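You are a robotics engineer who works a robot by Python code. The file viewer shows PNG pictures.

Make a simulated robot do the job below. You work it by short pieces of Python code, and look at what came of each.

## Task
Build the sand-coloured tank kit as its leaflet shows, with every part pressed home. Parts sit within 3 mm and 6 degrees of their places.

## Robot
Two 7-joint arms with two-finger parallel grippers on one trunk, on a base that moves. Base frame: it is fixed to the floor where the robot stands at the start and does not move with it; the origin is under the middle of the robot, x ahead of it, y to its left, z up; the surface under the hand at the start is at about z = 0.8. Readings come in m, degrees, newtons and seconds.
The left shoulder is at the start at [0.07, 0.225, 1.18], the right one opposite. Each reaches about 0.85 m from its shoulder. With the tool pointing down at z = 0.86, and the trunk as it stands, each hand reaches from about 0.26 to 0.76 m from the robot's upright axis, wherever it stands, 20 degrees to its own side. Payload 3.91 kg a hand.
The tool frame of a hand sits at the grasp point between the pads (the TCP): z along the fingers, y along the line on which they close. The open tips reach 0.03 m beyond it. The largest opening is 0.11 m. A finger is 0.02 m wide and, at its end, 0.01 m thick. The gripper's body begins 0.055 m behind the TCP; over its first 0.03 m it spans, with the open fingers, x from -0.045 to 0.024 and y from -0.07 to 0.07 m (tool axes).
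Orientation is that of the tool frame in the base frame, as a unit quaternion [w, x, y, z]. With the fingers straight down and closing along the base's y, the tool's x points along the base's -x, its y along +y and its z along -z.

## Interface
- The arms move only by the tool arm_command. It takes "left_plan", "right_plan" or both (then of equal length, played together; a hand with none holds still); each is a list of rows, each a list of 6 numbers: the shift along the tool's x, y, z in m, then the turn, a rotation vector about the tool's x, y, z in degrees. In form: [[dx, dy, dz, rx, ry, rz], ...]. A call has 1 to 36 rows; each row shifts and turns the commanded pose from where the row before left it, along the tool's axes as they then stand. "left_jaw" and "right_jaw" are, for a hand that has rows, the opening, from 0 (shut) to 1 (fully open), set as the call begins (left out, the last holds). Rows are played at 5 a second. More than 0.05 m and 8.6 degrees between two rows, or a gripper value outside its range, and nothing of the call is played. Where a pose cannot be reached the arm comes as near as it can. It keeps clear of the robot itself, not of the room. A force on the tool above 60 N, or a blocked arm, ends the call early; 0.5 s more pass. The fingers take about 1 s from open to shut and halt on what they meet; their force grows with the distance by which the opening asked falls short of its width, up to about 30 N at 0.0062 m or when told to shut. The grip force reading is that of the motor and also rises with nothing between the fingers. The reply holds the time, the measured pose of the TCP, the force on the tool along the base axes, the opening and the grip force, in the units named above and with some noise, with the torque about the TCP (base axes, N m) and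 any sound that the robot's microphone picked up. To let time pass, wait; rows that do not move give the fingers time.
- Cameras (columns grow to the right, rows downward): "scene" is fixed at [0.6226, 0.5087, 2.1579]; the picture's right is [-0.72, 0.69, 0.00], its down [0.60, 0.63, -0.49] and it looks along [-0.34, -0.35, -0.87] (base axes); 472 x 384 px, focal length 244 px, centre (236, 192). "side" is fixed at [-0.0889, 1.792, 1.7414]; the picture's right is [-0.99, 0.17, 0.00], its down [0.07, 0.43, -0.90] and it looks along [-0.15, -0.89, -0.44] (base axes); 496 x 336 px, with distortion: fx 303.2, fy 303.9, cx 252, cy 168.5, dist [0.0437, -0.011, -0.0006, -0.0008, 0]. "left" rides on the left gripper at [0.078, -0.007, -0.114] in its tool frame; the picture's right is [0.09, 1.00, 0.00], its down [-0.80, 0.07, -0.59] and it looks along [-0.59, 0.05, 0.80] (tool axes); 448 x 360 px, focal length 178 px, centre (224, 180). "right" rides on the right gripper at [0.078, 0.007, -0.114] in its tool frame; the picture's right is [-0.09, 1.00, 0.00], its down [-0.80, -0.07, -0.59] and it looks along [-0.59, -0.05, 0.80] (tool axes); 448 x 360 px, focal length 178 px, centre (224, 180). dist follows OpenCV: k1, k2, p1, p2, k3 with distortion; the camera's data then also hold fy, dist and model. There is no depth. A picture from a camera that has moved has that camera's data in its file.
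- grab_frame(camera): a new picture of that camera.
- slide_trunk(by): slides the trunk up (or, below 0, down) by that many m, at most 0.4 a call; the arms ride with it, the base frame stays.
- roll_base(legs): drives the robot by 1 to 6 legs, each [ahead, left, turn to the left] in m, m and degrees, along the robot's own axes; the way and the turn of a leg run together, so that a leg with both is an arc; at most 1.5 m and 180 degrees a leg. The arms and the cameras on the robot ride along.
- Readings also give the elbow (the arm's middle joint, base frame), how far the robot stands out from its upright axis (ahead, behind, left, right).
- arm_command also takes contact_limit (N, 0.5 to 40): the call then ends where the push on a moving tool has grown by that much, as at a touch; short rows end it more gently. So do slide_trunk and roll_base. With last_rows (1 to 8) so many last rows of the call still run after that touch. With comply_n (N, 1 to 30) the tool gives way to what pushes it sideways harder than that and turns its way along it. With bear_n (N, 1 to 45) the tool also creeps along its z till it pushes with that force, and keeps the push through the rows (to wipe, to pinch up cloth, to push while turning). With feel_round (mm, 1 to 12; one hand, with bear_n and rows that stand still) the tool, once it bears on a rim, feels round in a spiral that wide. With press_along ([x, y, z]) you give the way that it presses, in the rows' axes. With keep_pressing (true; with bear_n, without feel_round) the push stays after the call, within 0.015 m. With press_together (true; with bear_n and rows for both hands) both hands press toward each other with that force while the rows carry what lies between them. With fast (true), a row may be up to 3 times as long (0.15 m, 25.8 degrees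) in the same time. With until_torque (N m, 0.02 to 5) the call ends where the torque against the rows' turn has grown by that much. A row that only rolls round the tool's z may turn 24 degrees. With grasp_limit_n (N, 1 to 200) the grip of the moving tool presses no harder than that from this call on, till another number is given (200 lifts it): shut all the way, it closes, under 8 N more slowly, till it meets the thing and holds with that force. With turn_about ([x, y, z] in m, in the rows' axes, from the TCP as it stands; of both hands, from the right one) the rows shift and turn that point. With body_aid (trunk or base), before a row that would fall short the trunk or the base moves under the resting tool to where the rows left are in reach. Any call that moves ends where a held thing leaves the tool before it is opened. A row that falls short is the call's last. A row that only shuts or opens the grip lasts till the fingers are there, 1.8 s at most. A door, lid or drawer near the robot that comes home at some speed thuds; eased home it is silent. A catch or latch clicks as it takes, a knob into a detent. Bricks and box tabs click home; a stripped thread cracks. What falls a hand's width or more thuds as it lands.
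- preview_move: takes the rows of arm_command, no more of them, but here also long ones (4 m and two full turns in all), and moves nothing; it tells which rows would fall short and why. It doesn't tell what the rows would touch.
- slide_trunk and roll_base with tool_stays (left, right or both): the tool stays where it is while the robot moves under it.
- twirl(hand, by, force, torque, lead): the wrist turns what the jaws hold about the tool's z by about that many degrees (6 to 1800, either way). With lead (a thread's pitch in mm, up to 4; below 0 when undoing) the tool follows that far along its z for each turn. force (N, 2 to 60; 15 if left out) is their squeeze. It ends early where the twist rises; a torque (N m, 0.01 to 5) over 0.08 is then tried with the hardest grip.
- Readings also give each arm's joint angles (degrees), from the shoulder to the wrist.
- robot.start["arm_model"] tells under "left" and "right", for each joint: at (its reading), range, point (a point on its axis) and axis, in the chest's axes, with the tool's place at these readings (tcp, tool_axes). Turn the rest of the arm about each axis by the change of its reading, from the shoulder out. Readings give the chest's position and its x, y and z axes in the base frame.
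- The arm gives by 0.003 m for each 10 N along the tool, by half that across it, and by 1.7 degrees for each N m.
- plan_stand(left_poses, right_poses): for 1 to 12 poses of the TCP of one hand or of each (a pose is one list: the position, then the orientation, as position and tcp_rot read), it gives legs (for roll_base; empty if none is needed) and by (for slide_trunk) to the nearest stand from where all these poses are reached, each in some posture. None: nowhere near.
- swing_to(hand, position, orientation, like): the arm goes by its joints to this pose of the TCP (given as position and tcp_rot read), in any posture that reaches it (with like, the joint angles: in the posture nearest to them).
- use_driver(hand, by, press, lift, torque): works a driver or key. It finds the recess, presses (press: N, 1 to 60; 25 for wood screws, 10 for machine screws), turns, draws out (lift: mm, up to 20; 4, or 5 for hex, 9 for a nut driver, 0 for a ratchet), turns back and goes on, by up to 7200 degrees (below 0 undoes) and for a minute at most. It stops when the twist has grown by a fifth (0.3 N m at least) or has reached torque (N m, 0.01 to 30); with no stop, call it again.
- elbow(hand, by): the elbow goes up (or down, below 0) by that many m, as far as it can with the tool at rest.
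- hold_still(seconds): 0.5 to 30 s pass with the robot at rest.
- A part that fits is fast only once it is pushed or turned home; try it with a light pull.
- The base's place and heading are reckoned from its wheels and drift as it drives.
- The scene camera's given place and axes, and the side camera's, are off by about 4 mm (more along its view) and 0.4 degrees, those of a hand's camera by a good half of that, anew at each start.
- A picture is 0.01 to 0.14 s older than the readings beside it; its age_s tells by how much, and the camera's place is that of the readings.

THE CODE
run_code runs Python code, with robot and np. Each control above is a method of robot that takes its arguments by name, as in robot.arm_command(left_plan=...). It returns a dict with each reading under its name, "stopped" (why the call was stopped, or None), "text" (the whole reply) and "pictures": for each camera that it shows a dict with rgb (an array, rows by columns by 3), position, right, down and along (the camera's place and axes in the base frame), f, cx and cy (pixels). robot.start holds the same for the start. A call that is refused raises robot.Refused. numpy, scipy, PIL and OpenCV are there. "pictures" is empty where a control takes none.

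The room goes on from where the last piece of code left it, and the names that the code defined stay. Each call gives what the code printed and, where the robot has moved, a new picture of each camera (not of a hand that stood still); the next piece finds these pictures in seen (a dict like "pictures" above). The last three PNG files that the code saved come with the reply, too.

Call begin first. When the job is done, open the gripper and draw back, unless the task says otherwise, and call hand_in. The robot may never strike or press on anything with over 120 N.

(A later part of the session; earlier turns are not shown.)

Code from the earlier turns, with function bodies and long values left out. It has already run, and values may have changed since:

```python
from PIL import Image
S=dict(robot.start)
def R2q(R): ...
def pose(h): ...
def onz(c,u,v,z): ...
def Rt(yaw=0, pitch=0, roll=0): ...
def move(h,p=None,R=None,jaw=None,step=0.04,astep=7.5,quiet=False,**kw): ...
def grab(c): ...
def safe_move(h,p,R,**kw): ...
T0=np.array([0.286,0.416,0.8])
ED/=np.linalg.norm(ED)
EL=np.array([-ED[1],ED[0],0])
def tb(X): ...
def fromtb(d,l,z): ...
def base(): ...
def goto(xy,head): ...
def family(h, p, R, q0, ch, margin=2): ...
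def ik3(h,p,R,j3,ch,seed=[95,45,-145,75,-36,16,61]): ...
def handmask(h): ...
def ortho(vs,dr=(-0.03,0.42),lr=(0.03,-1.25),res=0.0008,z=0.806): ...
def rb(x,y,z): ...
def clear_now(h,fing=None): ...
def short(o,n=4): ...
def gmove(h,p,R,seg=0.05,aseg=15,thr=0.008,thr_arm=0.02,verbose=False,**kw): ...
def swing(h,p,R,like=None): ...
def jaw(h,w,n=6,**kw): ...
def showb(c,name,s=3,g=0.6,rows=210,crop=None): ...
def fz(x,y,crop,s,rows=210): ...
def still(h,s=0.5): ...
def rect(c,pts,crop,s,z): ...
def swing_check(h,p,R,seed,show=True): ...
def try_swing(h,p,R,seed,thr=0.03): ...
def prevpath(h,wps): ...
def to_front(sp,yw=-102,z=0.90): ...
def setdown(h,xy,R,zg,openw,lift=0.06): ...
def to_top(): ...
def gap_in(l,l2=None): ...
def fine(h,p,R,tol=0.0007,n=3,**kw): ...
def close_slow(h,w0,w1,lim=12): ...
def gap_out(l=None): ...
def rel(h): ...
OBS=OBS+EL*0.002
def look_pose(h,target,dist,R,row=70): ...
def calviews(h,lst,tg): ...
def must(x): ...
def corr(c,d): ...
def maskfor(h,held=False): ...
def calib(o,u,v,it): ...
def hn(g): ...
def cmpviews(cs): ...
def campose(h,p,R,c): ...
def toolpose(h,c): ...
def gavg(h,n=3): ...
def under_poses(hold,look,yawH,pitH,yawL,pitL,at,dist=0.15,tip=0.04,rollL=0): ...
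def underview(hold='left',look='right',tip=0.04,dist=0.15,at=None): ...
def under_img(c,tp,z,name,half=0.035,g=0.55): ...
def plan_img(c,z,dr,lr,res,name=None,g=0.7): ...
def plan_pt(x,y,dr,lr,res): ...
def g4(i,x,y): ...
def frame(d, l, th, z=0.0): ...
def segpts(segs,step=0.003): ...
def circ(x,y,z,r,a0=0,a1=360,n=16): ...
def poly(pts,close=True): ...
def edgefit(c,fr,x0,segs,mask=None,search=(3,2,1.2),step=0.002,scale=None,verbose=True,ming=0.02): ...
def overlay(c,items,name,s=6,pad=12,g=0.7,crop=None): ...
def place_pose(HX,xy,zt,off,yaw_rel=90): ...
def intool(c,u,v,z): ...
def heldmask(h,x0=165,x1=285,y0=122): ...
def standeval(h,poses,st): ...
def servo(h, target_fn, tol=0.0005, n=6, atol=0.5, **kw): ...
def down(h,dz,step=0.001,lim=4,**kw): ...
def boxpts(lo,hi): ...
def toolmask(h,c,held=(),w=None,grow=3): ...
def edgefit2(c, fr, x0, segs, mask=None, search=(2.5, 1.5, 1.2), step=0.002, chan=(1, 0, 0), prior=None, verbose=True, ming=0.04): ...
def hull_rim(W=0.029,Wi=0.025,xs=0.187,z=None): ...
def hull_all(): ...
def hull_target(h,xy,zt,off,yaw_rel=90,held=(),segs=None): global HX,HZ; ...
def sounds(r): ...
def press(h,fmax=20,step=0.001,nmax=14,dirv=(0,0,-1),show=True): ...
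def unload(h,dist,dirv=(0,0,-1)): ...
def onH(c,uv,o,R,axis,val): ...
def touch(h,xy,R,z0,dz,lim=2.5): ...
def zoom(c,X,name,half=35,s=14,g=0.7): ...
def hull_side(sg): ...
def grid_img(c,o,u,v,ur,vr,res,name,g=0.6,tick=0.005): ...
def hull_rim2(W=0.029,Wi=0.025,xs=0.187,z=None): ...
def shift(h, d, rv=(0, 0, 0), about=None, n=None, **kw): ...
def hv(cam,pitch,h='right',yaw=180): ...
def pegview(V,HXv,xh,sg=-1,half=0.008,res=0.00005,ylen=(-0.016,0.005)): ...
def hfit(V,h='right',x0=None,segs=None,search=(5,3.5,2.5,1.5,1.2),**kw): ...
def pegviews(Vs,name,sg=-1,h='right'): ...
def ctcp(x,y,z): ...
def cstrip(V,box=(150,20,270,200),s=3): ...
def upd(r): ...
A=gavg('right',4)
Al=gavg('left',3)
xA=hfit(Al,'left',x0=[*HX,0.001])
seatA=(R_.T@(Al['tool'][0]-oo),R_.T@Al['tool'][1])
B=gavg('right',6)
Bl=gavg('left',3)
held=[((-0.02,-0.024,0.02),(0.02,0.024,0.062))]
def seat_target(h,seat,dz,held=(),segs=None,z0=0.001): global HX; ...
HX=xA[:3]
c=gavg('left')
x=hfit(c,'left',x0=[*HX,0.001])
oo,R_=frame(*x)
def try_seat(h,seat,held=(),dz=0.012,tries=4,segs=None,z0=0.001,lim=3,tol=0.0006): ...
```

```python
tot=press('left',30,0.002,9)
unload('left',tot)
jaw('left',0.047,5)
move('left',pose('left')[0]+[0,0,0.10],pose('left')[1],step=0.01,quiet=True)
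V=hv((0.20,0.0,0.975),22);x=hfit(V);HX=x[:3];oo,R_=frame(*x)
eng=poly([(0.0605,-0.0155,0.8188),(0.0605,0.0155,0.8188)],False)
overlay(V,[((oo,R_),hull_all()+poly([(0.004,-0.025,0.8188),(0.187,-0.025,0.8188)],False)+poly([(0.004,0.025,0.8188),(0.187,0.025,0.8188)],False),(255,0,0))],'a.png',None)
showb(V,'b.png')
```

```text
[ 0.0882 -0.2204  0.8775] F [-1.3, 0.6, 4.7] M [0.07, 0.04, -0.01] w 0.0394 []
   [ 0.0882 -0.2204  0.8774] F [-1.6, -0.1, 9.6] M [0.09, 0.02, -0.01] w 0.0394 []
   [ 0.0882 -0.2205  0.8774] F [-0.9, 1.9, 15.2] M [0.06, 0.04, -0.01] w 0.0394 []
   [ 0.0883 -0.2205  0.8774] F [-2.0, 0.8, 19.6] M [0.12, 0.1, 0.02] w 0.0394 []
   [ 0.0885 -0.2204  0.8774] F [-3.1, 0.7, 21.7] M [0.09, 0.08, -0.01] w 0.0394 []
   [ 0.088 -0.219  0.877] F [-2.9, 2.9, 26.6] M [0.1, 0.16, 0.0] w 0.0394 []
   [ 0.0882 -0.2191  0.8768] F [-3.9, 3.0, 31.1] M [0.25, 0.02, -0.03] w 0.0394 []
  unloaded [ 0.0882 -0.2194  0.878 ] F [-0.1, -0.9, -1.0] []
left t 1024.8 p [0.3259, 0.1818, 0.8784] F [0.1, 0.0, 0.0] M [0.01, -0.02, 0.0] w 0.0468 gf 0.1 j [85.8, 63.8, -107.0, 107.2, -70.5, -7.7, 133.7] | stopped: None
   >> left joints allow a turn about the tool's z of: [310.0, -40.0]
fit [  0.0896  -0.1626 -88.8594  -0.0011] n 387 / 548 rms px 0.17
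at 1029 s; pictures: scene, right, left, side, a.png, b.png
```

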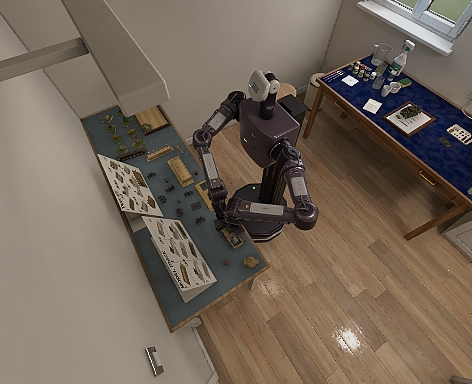

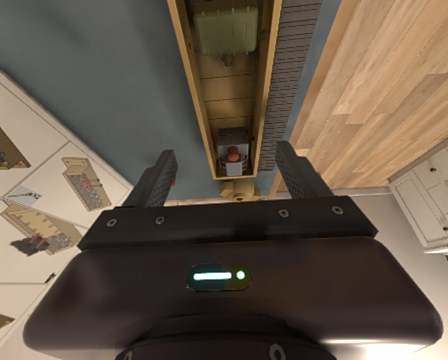

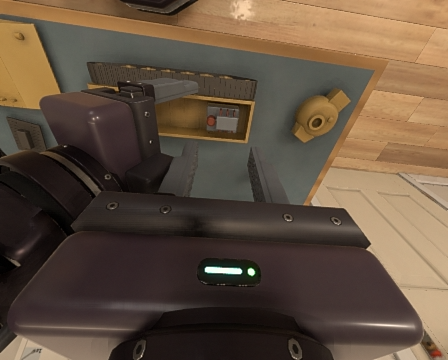

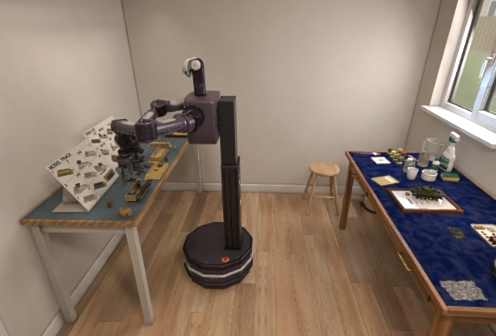

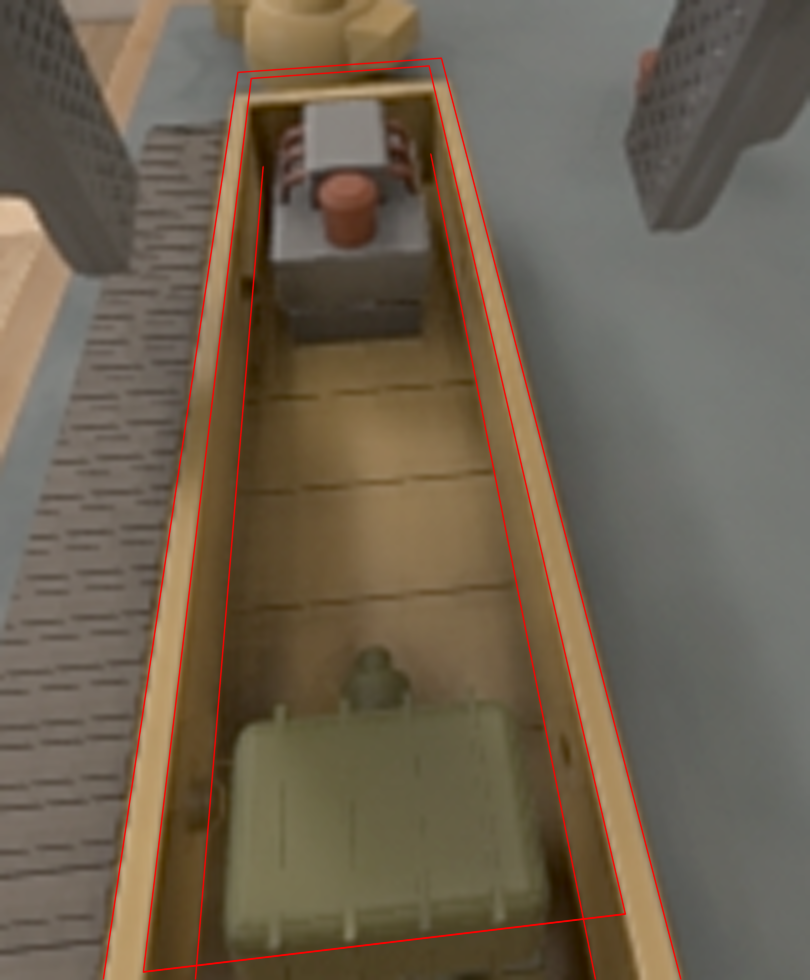

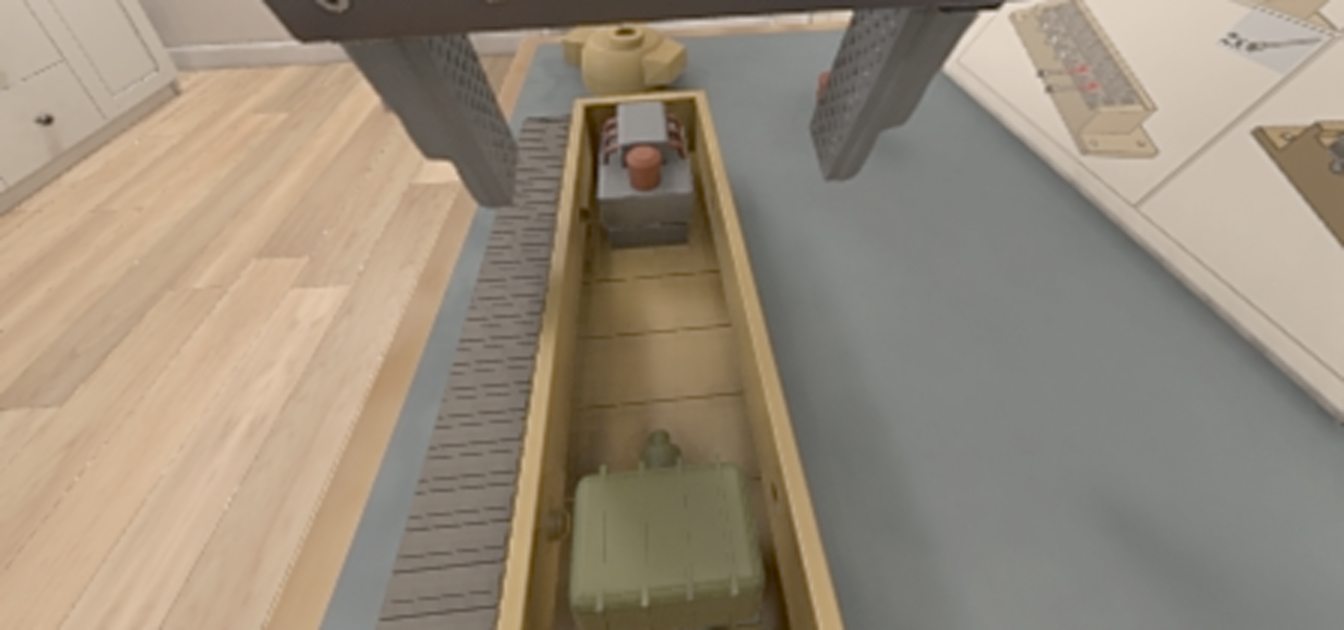

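```python
HX=np.array([0.0893,-0.1806,-88.9])
must(safe_move('right',fromtb(0.08,-0.55,1.03),Rt(78,20),quiet=True))
must(safe_move('right',fromtb(0.12,-0.78,1.05),Rt(100,0),quiet=True))
must(safe_move('left',fromtb(0.06,-0.27,1.05),Rt(-60,0),quiet=True))
print(S['right_joint angles'],S['left_joint angles'])
```

```text
[127.0, 50.1, -125.0, 109.8, -77.5, 19.7, 32.3] [133.0, 58.6, -126.2, 125.9, -79.4, 17.7, 104.4]
at 1036 s; pictures: scene, right, left, side
```

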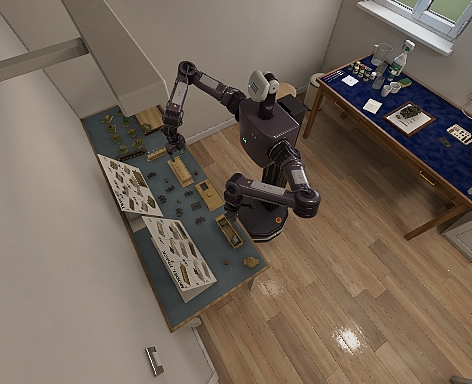

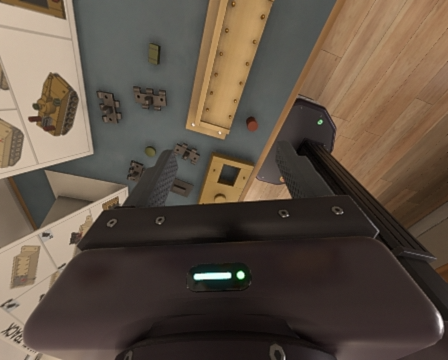

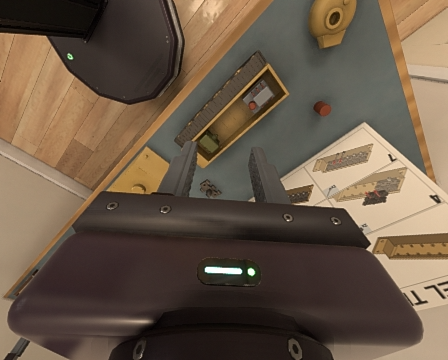

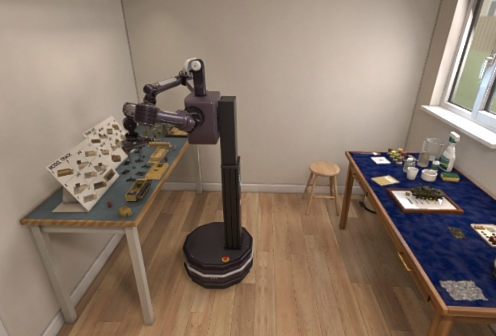

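```python
print(base(),tb([*base()[:2],0.8]))
P=[(fromtb(0.39,-1.12,0.848),Rt(168)),(fromtb(0.39,-1.12,0.98),Rt(168)),(fromtb(0.15,-1.10,1.0),Rt(168))]
r=robot.plan_stand(right_poses=[[*map(float,p),*R2q(R)] for p,R in P]);print(r['text'])
```

```text
[ -0.1481  -0.0227 -12.4   ] [-0.3333 -0.5194  0.8   ]
legs: [[0.225, -0.15, 0.0]]
by: 0.0
at 1036 s; pictures: scene, side
```

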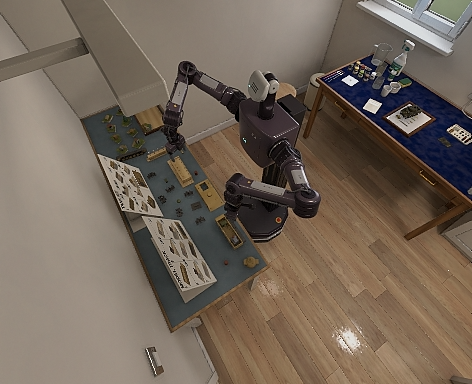

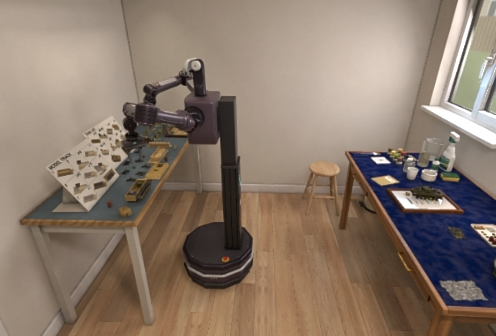

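```python
cs=grab('scene')
for u,v,z in ((245/3,360/3,0.8),(480/3,316/3,0.8),(590/3,425/3,0.0),(700/3,372/3,0.0)): print(tb(onz(cs,u,v,z)))
for st in ((-0.20,-0.85),(-0.17,-0.85),(-0.20,-0.80)):
    print(st,standeval('right',P,(st[0],st[1],-12,1.25)))
print(S['text'] if 'text' in S else '')
```

```text
[ 0.577  -1.6488  0.8   ]
[ 0.003  -1.4811  0.8   ]
[-0.2969 -1.6693  0.    ]
[-0.7994 -1.6817  0.    ]
(-0.2, -0.85) [array([  96.,   23., -139.,   62.,  -49.,   25.,  -45.]), array([ 113.,   27., -139.,   72.,  -60.,   31.,  -46.]), array([ 135.,   58., -139.,  132.,  -69.,   11.,  -24.])]
(-0.17, -0.85) [array([  99.,   28., -139.,   72.,  -49.,   20.,  -42.]), array([ 117.,   31., -139.,   81.,  -59.,   27.,  -43.]), None]
(-0.2, -0.8) [array([  95.,   28., -139.,   59.,  -50.,   26.,  -51.]), array([ 113.,   31., -139.,   68.,  -62.,   31.,  -54.]), None]
time_s: 1036.1
left_position: [0.2878, 0.1409, 1.0484]
left_tcp_rot: [0.0, 0.5, 0.866, 0.002]
left_force: [0.5, -0.6, -0.3]
left_moment: [0.02, 0.01, 0.02]
left_grip_width: 0.0466
left_grip_force: 0.1
left_joint angles: [133.0, 58.6, -126.2, 125.9, -79.4, 17.7, 104.4]
left_elbow: [0.1527, 0.395, 1.3538]
right_position: [0.2449, -0.3718, 1.0492]
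right_tcp_rot: [0.002, 0.766, -0.643, -0.001]
right_force: [0.3, -0.4, 0.5]
right_moment: [-0.03, 0.0, 0.0]
right_grip_width: 0.0897
right_grip_force: 0.1
right_joint angles: [127.0, 50.1, -125.0, 109.8, -77.5, 19.7, 32.3]
right_elbow: [-0.0097, -0.5094, 1.3642]
left joints allow a turn about the tool's z of: [280.0, -60.0]
trunk travel left (down, up): [-0.745, 0.195]
robot x, y, heading: [-0.1481, -0.0227, -12.4]
stands out: [0.519, 0.265, 0.548, 0.523]
chest position: [-0.1435, -0.0248, 1.2493]
chest axes: [[0.9766, -0.2149, -0.0036], [0.2149, 0.9766, 0.0], [0.0035, -0.0008, 1.0]]
at 1036 s; pictures: none, as the robot has not moved
```

```python
goto(fromtb(-0.21,-0.85,0),-12.4)
print(tb(pose('right')[0]),tb(pose('left')[0]))
gmove('right',fromtb(0.30,-1.12,1.03),Rt(168),seg=0.05,aseg=20)
gmove('right',fromtb(0.38,-1.12,0.96),Rt(168))
upd(robot.hold_still(seconds=0.5));c=gavg('right');showb(c,'a.png')
f=grid_img(c,fromtb(0,0,0.842),ED,EL,(0.25,0.53),(-1.19,-1.04),0.0002,'b.png')
```

```text
base [ -0.0999  -0.3755 -12.4   ] [-0.2128 -0.8545  0.8   ] None
left t 1038.6 p [0.3363, -0.2088, 1.0499] F [0.7, 0.1, -0.1] M [-0.04, 0.01, -0.02] w 0.0466 gf 0.0 j [133.0, 58.6, -126.2, 126.0, -79.4, 17.7, 104.5] | stopped: None
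right t 1038.6 p [0.2928, -0.7196, 1.0499] F [0.9, 0.3, 0.2] M [-0.06, 0.0, 0.0] w 0.0897 gf 0.1 j [127.0, 50.1, -125.0, 109.9, -77.5, 19.7, 32.3] | stopped: None
[ 0.2429 -1.1093  1.0499] [ 0.1792 -0.6007  1.0499]
[ 0.301  -1.1192  1.0294] [124.9, 41.0, -132.3, 96.7, -69.2, 23.0, -40.2] {'h0': 0.149, 'h3': 0.159, 'h1': 0.18, 'h3W': 0.192} elbow [ 0.0547 -1.2669  1.3755] F [0.4, -0.2, -0.9]
[ 0.3784 -1.119   0.9616] [107.3, 30.1, -127.9, 71.1, -66.7, 23.0, -49.8] {'h0': 0.065, 'h1': 0.09, 'h3': 0.095, 'h3W': 0.114} elbow [ 0.116  -1.2211  1.3166] F [0.3, -0.4, 1.2]
at 1046 s; pictures: scene, right, left, side, a.png, b.png
```

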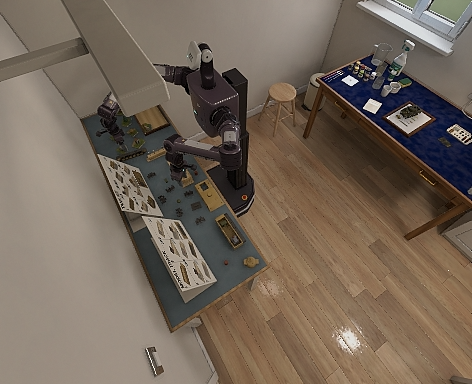

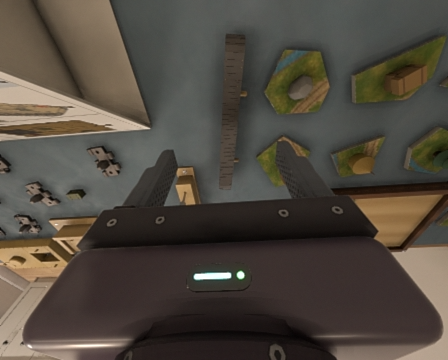

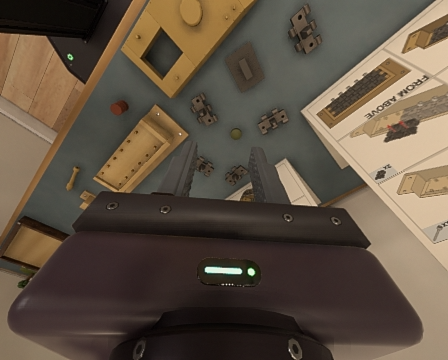

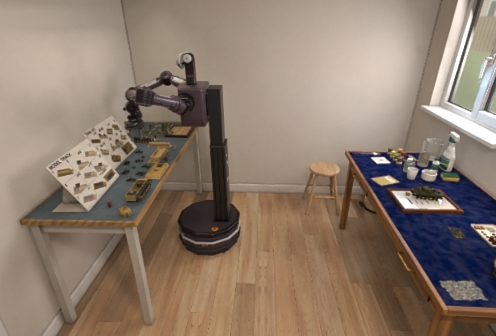

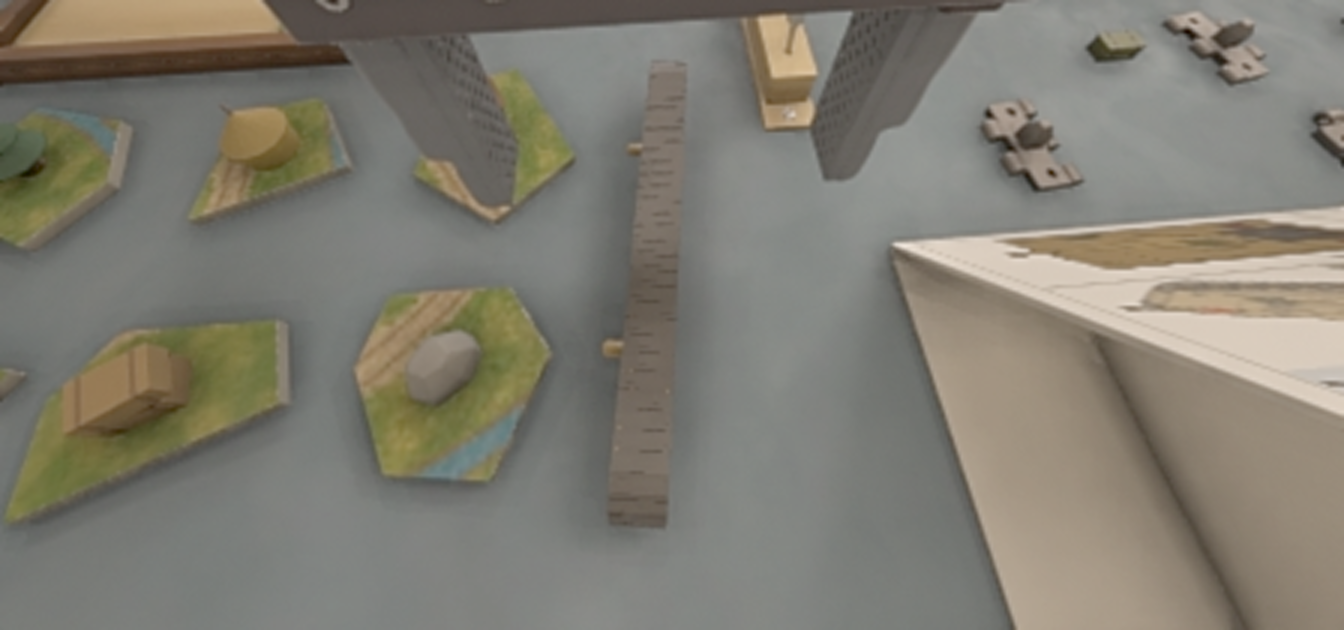

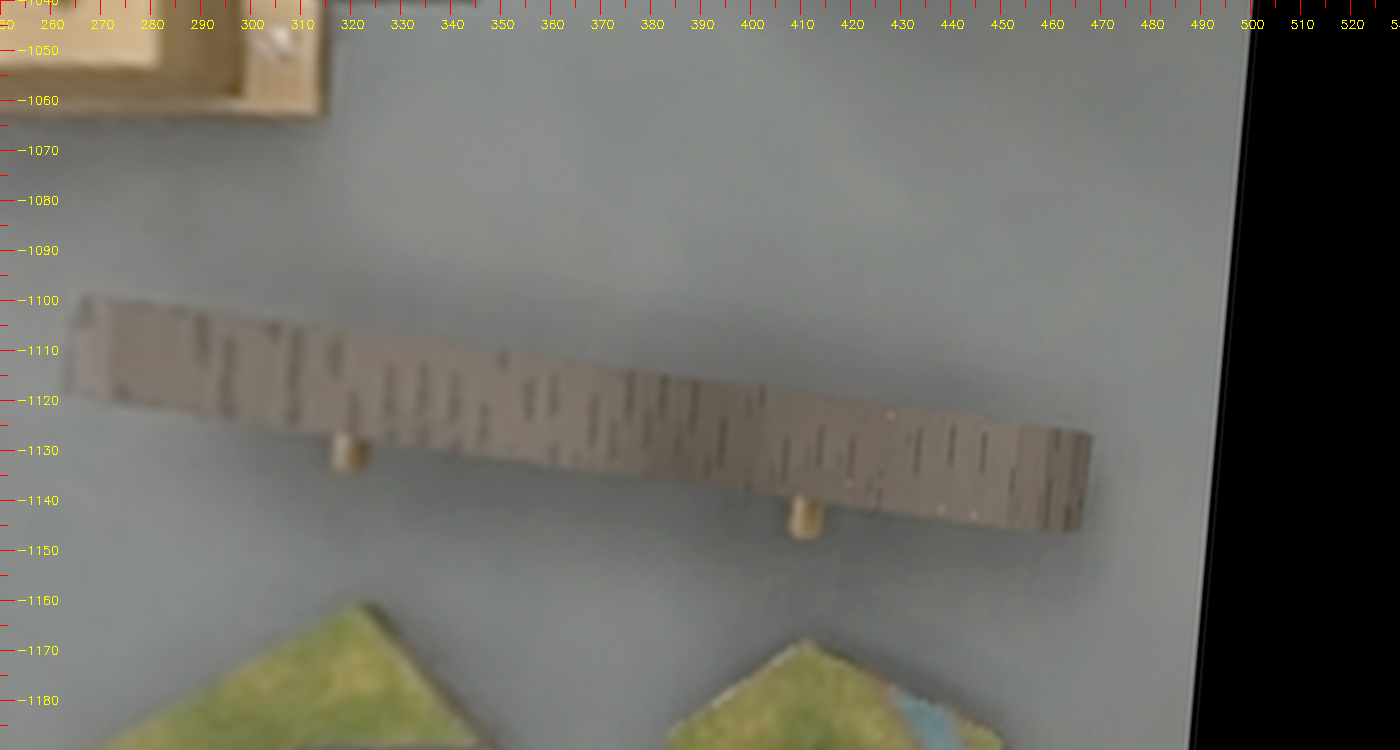

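```python
R=Rt(160.4,0);p=fromtb(0.364,-1.1224,0.848)
must(safe_move('right',p+[0,0,0.04],R,quiet=True,jaw=0.042/0.11,step=0.02));fine('right',p+[0,0,0.035],R)
move('right',p,R,step=0.005,quiet=True,contact_limit=4);fine('right',p,R)
close_slow('right',0.033,0.024,20)
move('right',p+[0,0,0.03],R,step=0.005,quiet=True)
must(safe_move('right',p+[0,0,0.16],R,step=0.02,quiet=True))
c=gavg('right');showb(c,'a.png');print(S['right_grip_width'])
```

```text
at [ 0.3653 -1.1228  0.8825] err [ 1.2 -0.6 -0.5] [-0.3 -0.2  0.3]
  at [ 0.3636 -1.1225  0.8476] err [-0.4 -0.  -0.4] [-0.2  0.2 -0.2]
right t 1056.5 p [0.4077, -0.7578, 0.8481] F [0.6, -1.0, 1.5] M [0.0, 0.01, -0.03] w 0.0205 gf 16.8 j [91.4, 30.9, -122.5, 66.2, -60.8, 13.5, -44.3] | stopped: None
   >> right joints allow a turn about the tool's z of: [230.0, -140.0]
0.0205
at 1060 s; pictures: scene, right, side, a.png
```

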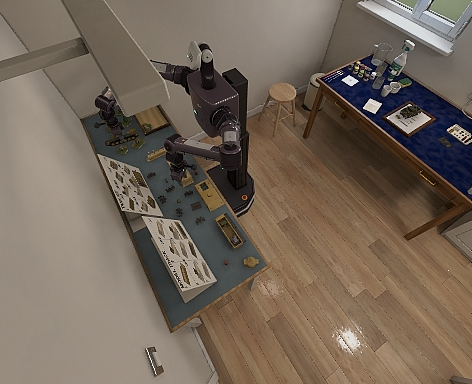

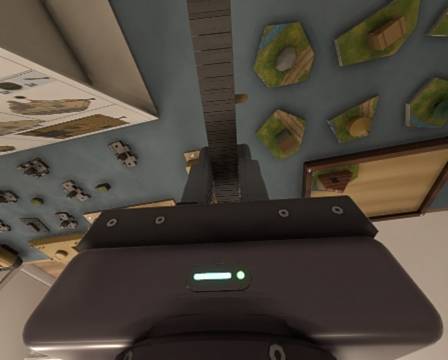

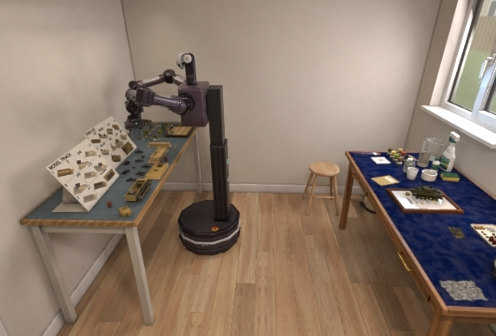

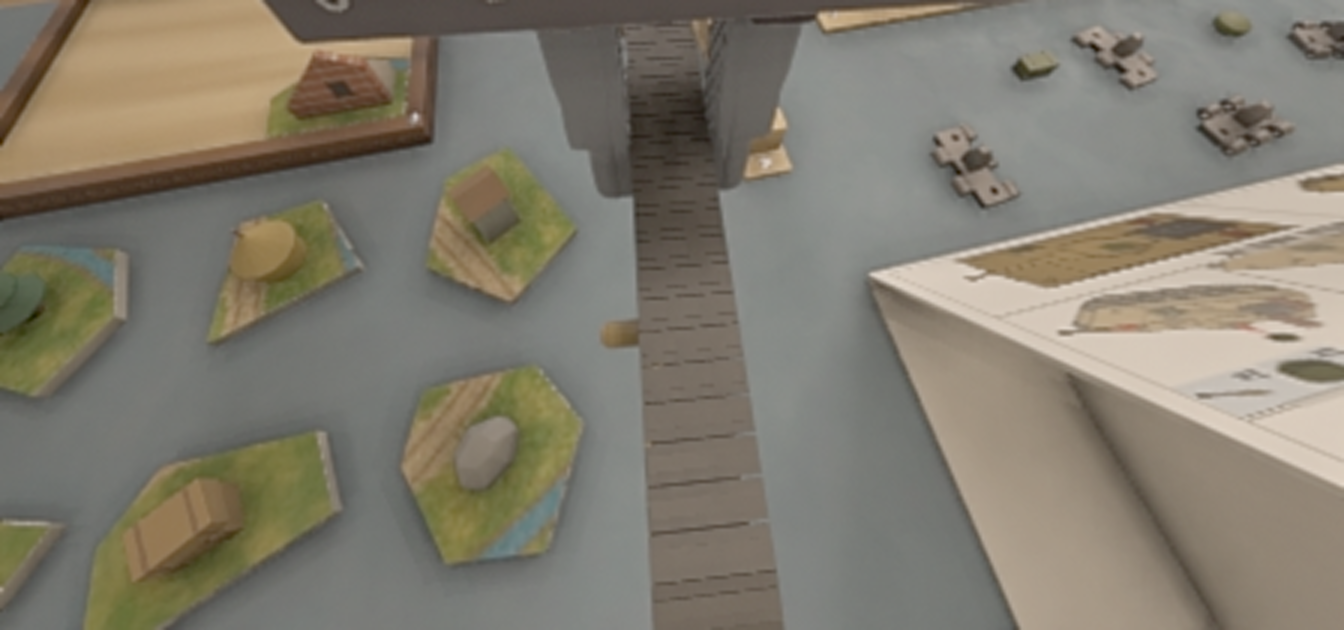

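```python
must(safe_move('right',fromtb(0.22,-1.12,1.03),Rt(160.4),quiet=True,step=0.03))
must(safe_move('right',fromtb(0.22,-1.08,1.03),Rt(78),quiet=True,step=0.03,astep=6))
goto(fromtb(-0.31,-0.50,0),-12.4)
print(tb(pose('right')[0]),tb(pose('left')[0]))
must(safe_move('left',fromtb(0.09,-0.27,0.95),Rt(-102,0),quiet=True,jaw=0.09/0.11))
upd(robot.hold_still(seconds=0.5));c=gavg('left');showb(c,'a.png')
f=grid_img(c,fromtb(0,0,0.8493+0.001),-EL,ED,(0.15,0.42),(0.0,0.16),0.0002,'b.png')
```

```text
base [ -0.1181  -0.0049 -12.2   ] [-0.3077 -0.4958  0.8   ] None
left t 1067.3 p [0.318, 0.1586, 1.0492] F [-0.5, 0.1, 0.2] M [-0.01, -0.03, -0.02] w 0.0466 gf 0.0 j [133.2, 58.5, -126.0, 125.8, -79.6, 18.0, 104.4] | stopped: None
right t 1067.3 p [0.258, -0.3162, 1.0288] F [0.0, 0.6, -0.6] M [0.04, 0.01, 0.02] w 0.0205 gf 17.3 j [122.5, 50.0, -120.2, 116.5, -76.7, 15.8, 62.8] | stopped: None
[ 0.1249 -0.722   1.0288] [ 0.0848 -0.2451  1.0492]
at 1070 s; pictures: scene, right, left, side, a.png, b.png
```

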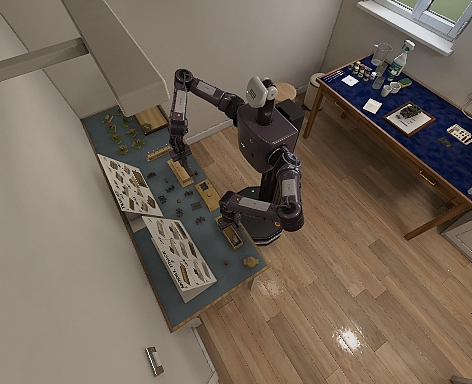

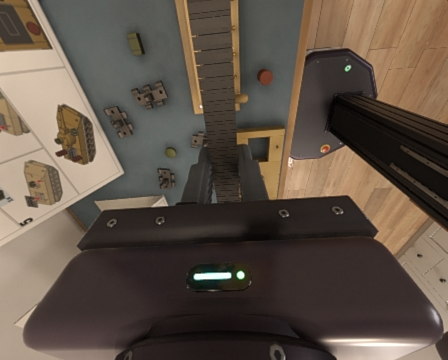

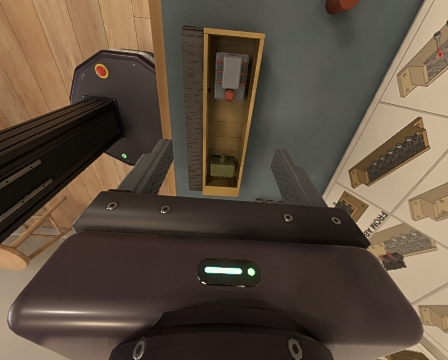

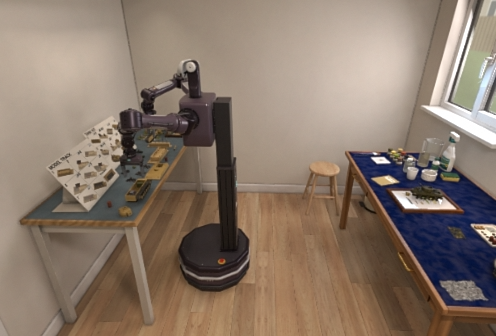

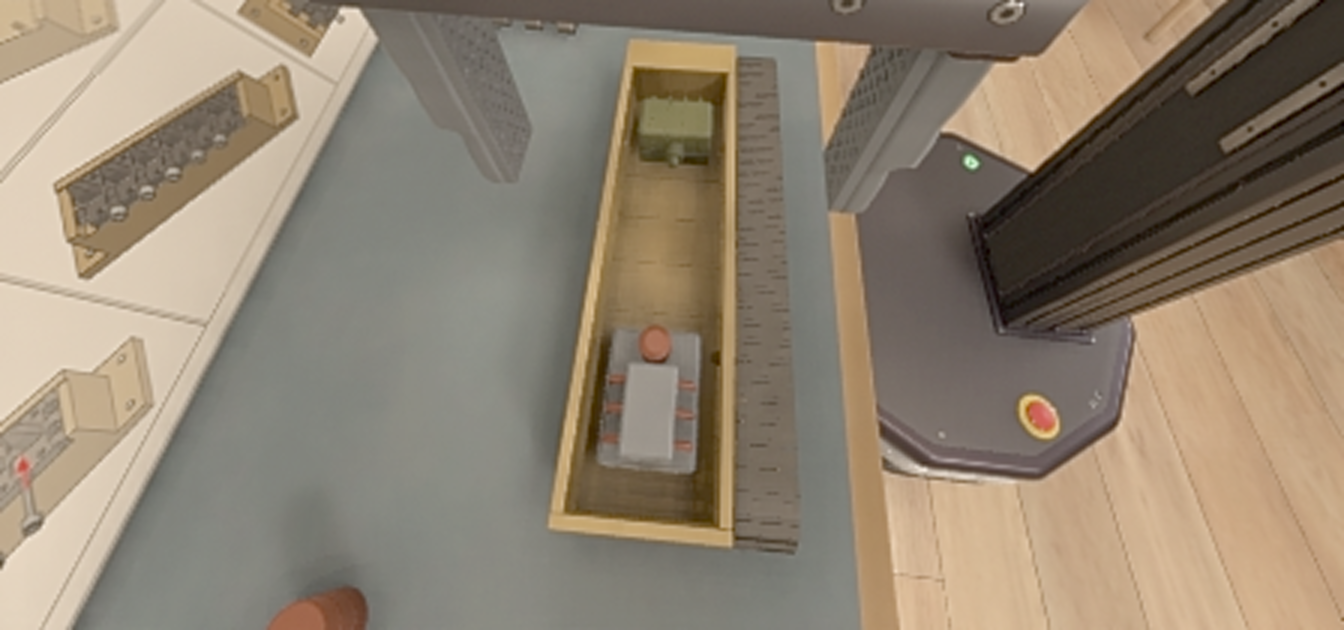

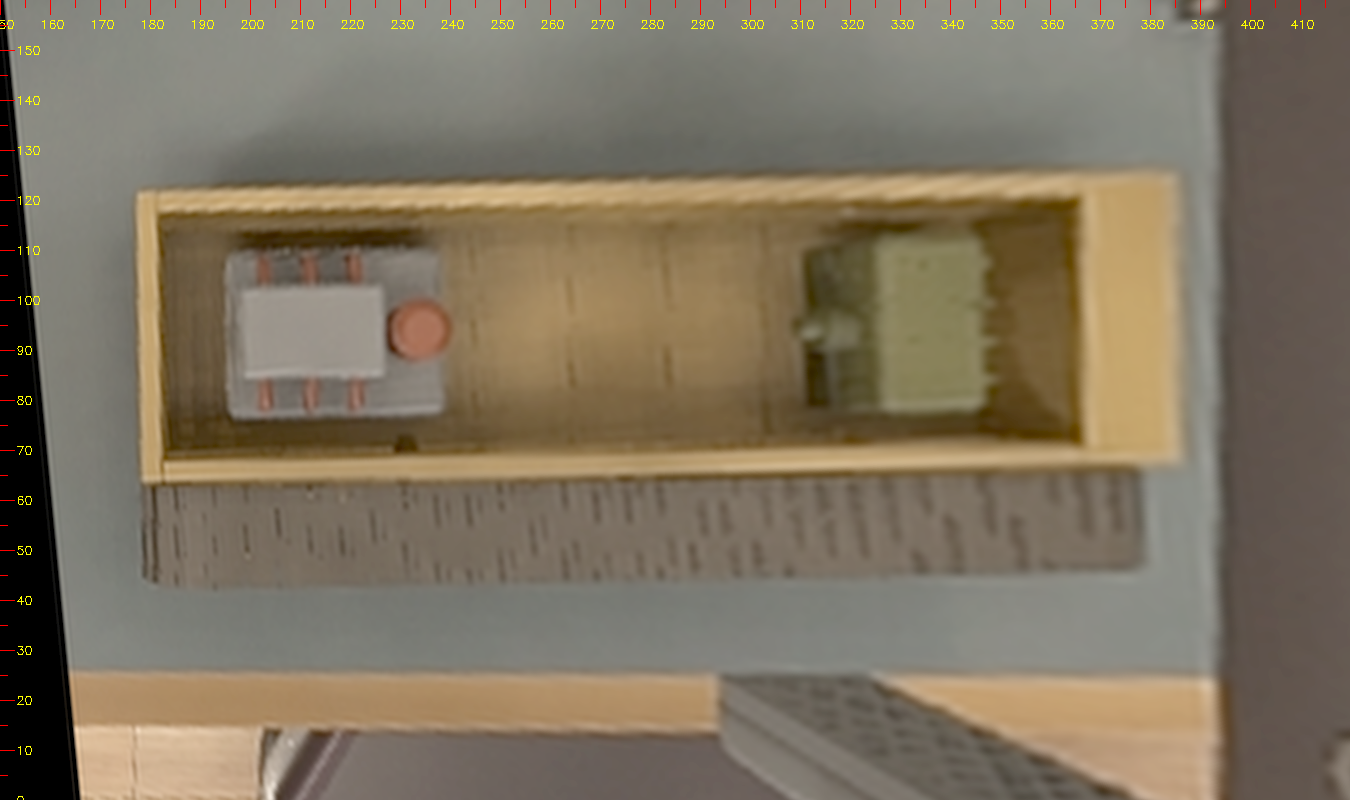

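```python
x=hfit(c,'left',x0=[0.0927,-0.178,-88.9,0.001],search=(2.5,1.5,1.2))
dT=ED*(x[0]-0.0890)+EL*(x[1]+0.1803);print(dT)
T0=T0+dT;OBS=OBS+dT
HX=np.array([0.0890,-0.1803,x[2]]);oo,R_=frame(*HX);hd=np.degrees(np.arctan2(R_[1,0],R_[0,0]))
R=Rt(hd,0);p=oo+R_@[0.104,-0.011,0.858]
move('left',p+[0,0,0.03],R,jaw=0.098/0.11,quiet=True);fine('left',p+[0,0,0.03],R)
move('left',p,R,step=0.005,quiet=True,contact_limit=4);fine('left',p,R)
jaw('left',0.088,3);jaw('left',0,8,grasp_limit_n=12)
o2,R2=frame(0.0905,-0.1803,-92.3)
move('left',o2+R2@[0.104,-0.011,pose('left')[0][2]],Rt(np.degrees(np.arctan2(R2[1,0],R2[0,0])),0),step=0.001,astep=0.5,contact_limit=6)
jaw('left',0.098,5)
move('left',pose('left')[0]+[0,0,0.07],R,quiet=True,step=0.02)
upd(robot.hold_still(seconds=0.5));c=gavg('left');x=hfit(c,'left',x0=[0.0905,-0.1803,-92.3,0.001]);overlay(c,[(frame(*x),hull_all(),(255,0,0))],'a.png',None,pad=30)
```

```text
fit [  0.0926  -0.1779 -88.918    0.0029] n 490 / 548 rms px 0.21
[0.004  0.0016 0.    ]
  at [ 0.0802 -0.2845  0.8884] err [ 0.3 -0.   0.4] [-0.2 -0.1 -0. ]
  at [ 0.0807 -0.283   0.8565] err [ 1.1  1.3 -1.5] [-0.2  0.1 -0. ]
left t 1075.3 p [0.3095, 0.1225, 0.8567] F [-0.4, 0.0, -0.4] M [-0.02, -0.02, -0.03] w 0.0881 gf 0.0 j [94.5, 50.1, -121.3, 115.0, -63.3, -9.2, 63.0] | stopped: None
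   >> left joints allow a turn about the tool's z of: [240.0, -110.0]
left t 1081.9 p [0.3088, 0.1225, 0.8575] F [-0.6, -1.6, 1.8] M [-0.01, 0.0, -0.06] w 0.0797 gf 9.6 j [94.3, 49.9, -121.8, 114.5, -62.7, -9.2, 62.9] | stopped: None
   >> left joints allow a turn about the tool's z of: [240.0, -110.0]
left t 1083.8 p [0.306, 0.1239, 0.8563] F [0.7, 0.4, 2.4] M [0.05, -0.13, -0.01] w 0.0797 gf 10.2 j [94.4, 50.3, -122.1, 115.3, -62.5, -9.5, 60.1] | stopped: None
   >> left joints allow a turn about the tool's z of: [240.0, -110.0]
   err mm [ 1.3484 -0.4874 -1.2   ] deg [ 0.14 -0.18  0.34]
left t 1085.4 p [0.3053, 0.1249, 0.8581] F [0.5, 0.3, 0.5] M [0.01, 0.02, 0.0] w 0.0975 gf 0.1 j [94.4, 50.3, -122.1, 115.2, -62.4, -9.5, 60.0] | stopped: None
   >> left joints allow a turn about the tool's z of: [240.0, -110.0]
fit [  0.0921  -0.1813 -92.7642   0.002 ] n 478 / 548 rms px 0.17
at 1087 s; pictures: scene, left, side, a.png
```

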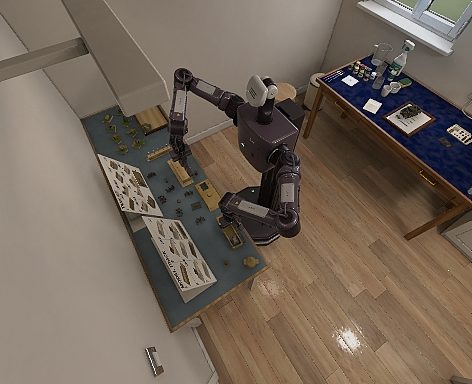

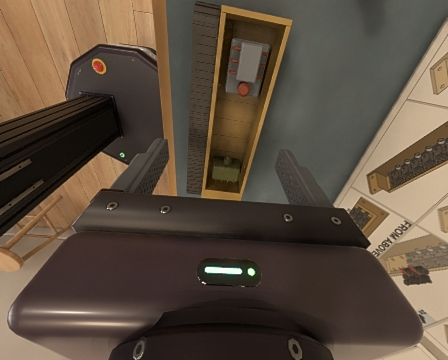

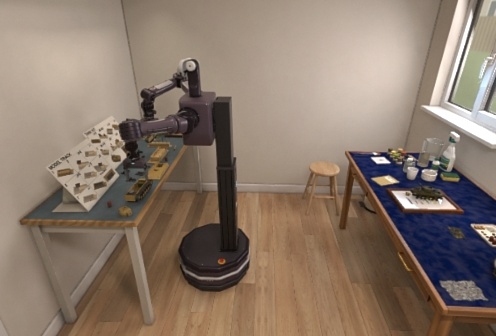

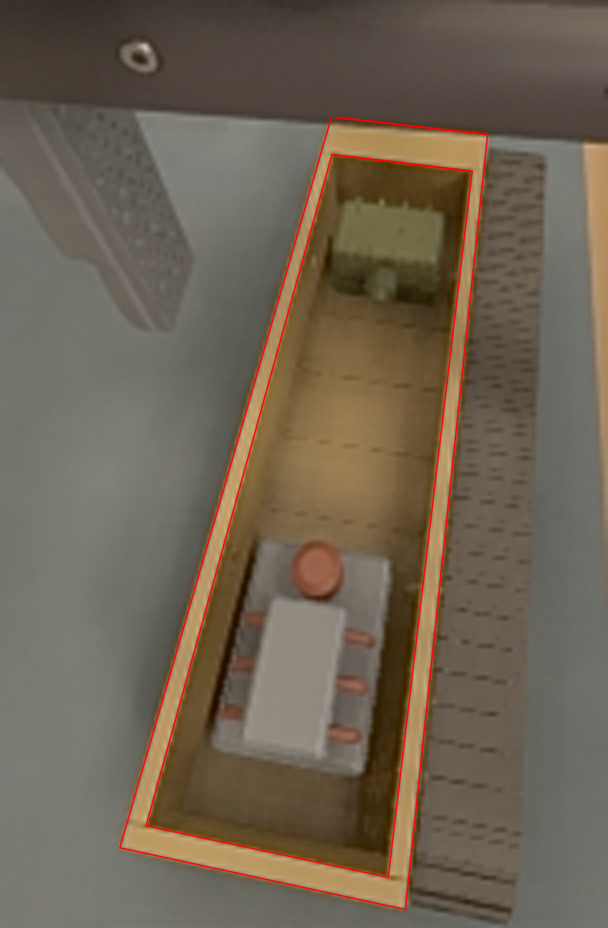

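```python
HX=x[:3];o,Rh=frame(*HX);hd=np.degrees(np.arctan2(Rh[1,0],Rh[0,0]))
must(safe_move('left',fromtb(0.10,-0.08,0.99),Rt(hd,30),quiet=True))
R=Rt(hd+180,0);p=o+Rh@[0.104,0.0595,0.848];print(tb(p))
must(safe_move('right',p+[0,0,0.15],R,quiet=True,step=0.03))
must(safe_move('right',p+[0,0,0.065],R,quiet=True,step=0.02))
upd(robot.hold_still(seconds=0.5));c=gavg('right');showb(c,'a.png')
held2=[((-0.11,-0.022,0.005),(0.11,0.012,0.05))]
x=edgefit2(c,frame,[*HX,-0.001],hull_all(),toolmask('right',c,[((-0.11,-0.012,0.005),(0.11,0.012,0.05))],grow=1),search=(4,2.5,1.5,1.2));oo,R_=frame(*x);print(R_.T@(c['tool'][0]-oo),np.degrees(np.arctan2(*(R_.T@c['tool'][1])[[1,0],0])))
overlay(c,[(frame(*x),hull_all(),(255,0,0))],'b.png',None,pad=30)
```

```text
[ 0.1465 -0.288   0.848 ]
NOT MOVED right [0.3734 0.1054 0.998 ] right hand would fall short: row 10, 11 (row 10: the arm would meet the robot's body; short by 0.016 m and 0.0 degrees; no clear posture reaches the last pose from here; it does with the base 0.071 m ahead and 0.071 to the left; it does with the tool turned by [15.0, -4.0, 0.0] degrees about the base axes; with body_aid the robot looks for a place from which the rows are in reach)
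Traceback (most recent call last):
  File "code160", line 4, in <module>
    must(safe_move('right',p+[0,0,0.15],R,quiet=True,step=0.03))
    ~~~~^^^^^^^^^^^^^^^^^^^^^^^^^^^^^^^^^^^^^^^^^^^^^^^^^^^^^^^^
  File "code73", line 3, in must
    if x is None or x is False: raise RuntimeError('move not done')
                                ^^^^^^^^^^^^^^^^^^^^^^^^^^^^^^^^^^^
RuntimeError: move not done
at 1089 s; pictures: scene, left, side
```

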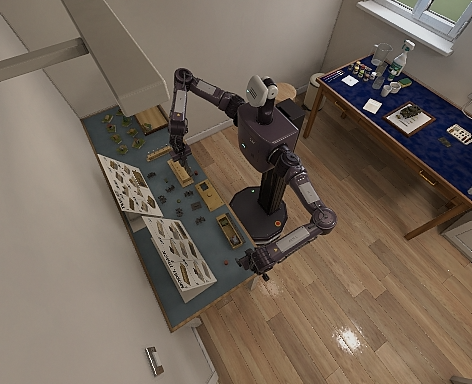

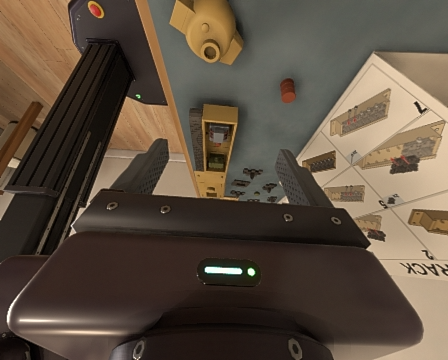

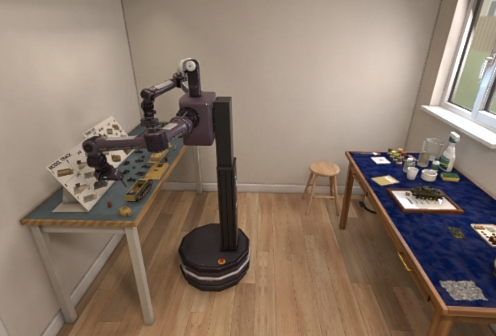

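```python
goto(fromtb(-0.295,-0.35,0),-12.2)
must(safe_move('left',fromtb(0.09,-0.27,0.95),Rt(hd,0),quiet=True))
upd(robot.hold_still(seconds=0.5));c=gavg('left')
f=grid_img(c,fromtb(0,0,0.8493+0.002),-EL,ED,(0.15,0.42),(0.0,0.16),0.0002,'b.png')
x=hfit(c,'left',x0=[*HX,0.002],search=(4,2.5,1.5,1.2));overlay(c,[(frame(*x),hull_all(),(255,0,0))],'a.png',None,pad=30)
```

```text
base [ -0.0728   0.1346 -12.1   ] [-0.296  -0.3523  0.8   ] None
left t 1091.4 p [0.4183, 0.4579, 0.9899] F [1.8, -0.5, -0.1] M [0.02, 0.0, 0.02] w 0.0975 gf 0.0 j [106.5, 82.9, -111.9, 89.3, -82.4, 31.9, 4.2] | stopped: None
right t 1091.4 p [0.3041, -0.1728, 1.0298] F [0.6, 0.5, -0.7] M [0.02, -0.01, 0.03] w 0.0205 gf 17.7 j [122.3, 50.0, -120.4, 116.6, -76.3, 15.5, 62.9] | stopped: None
fit [  0.0924  -0.1824 -92.765    0.0023] n 487 / 548 rms px 0.18
at 1094 s; pictures: scene, right, left, side, b.png, a.png
```

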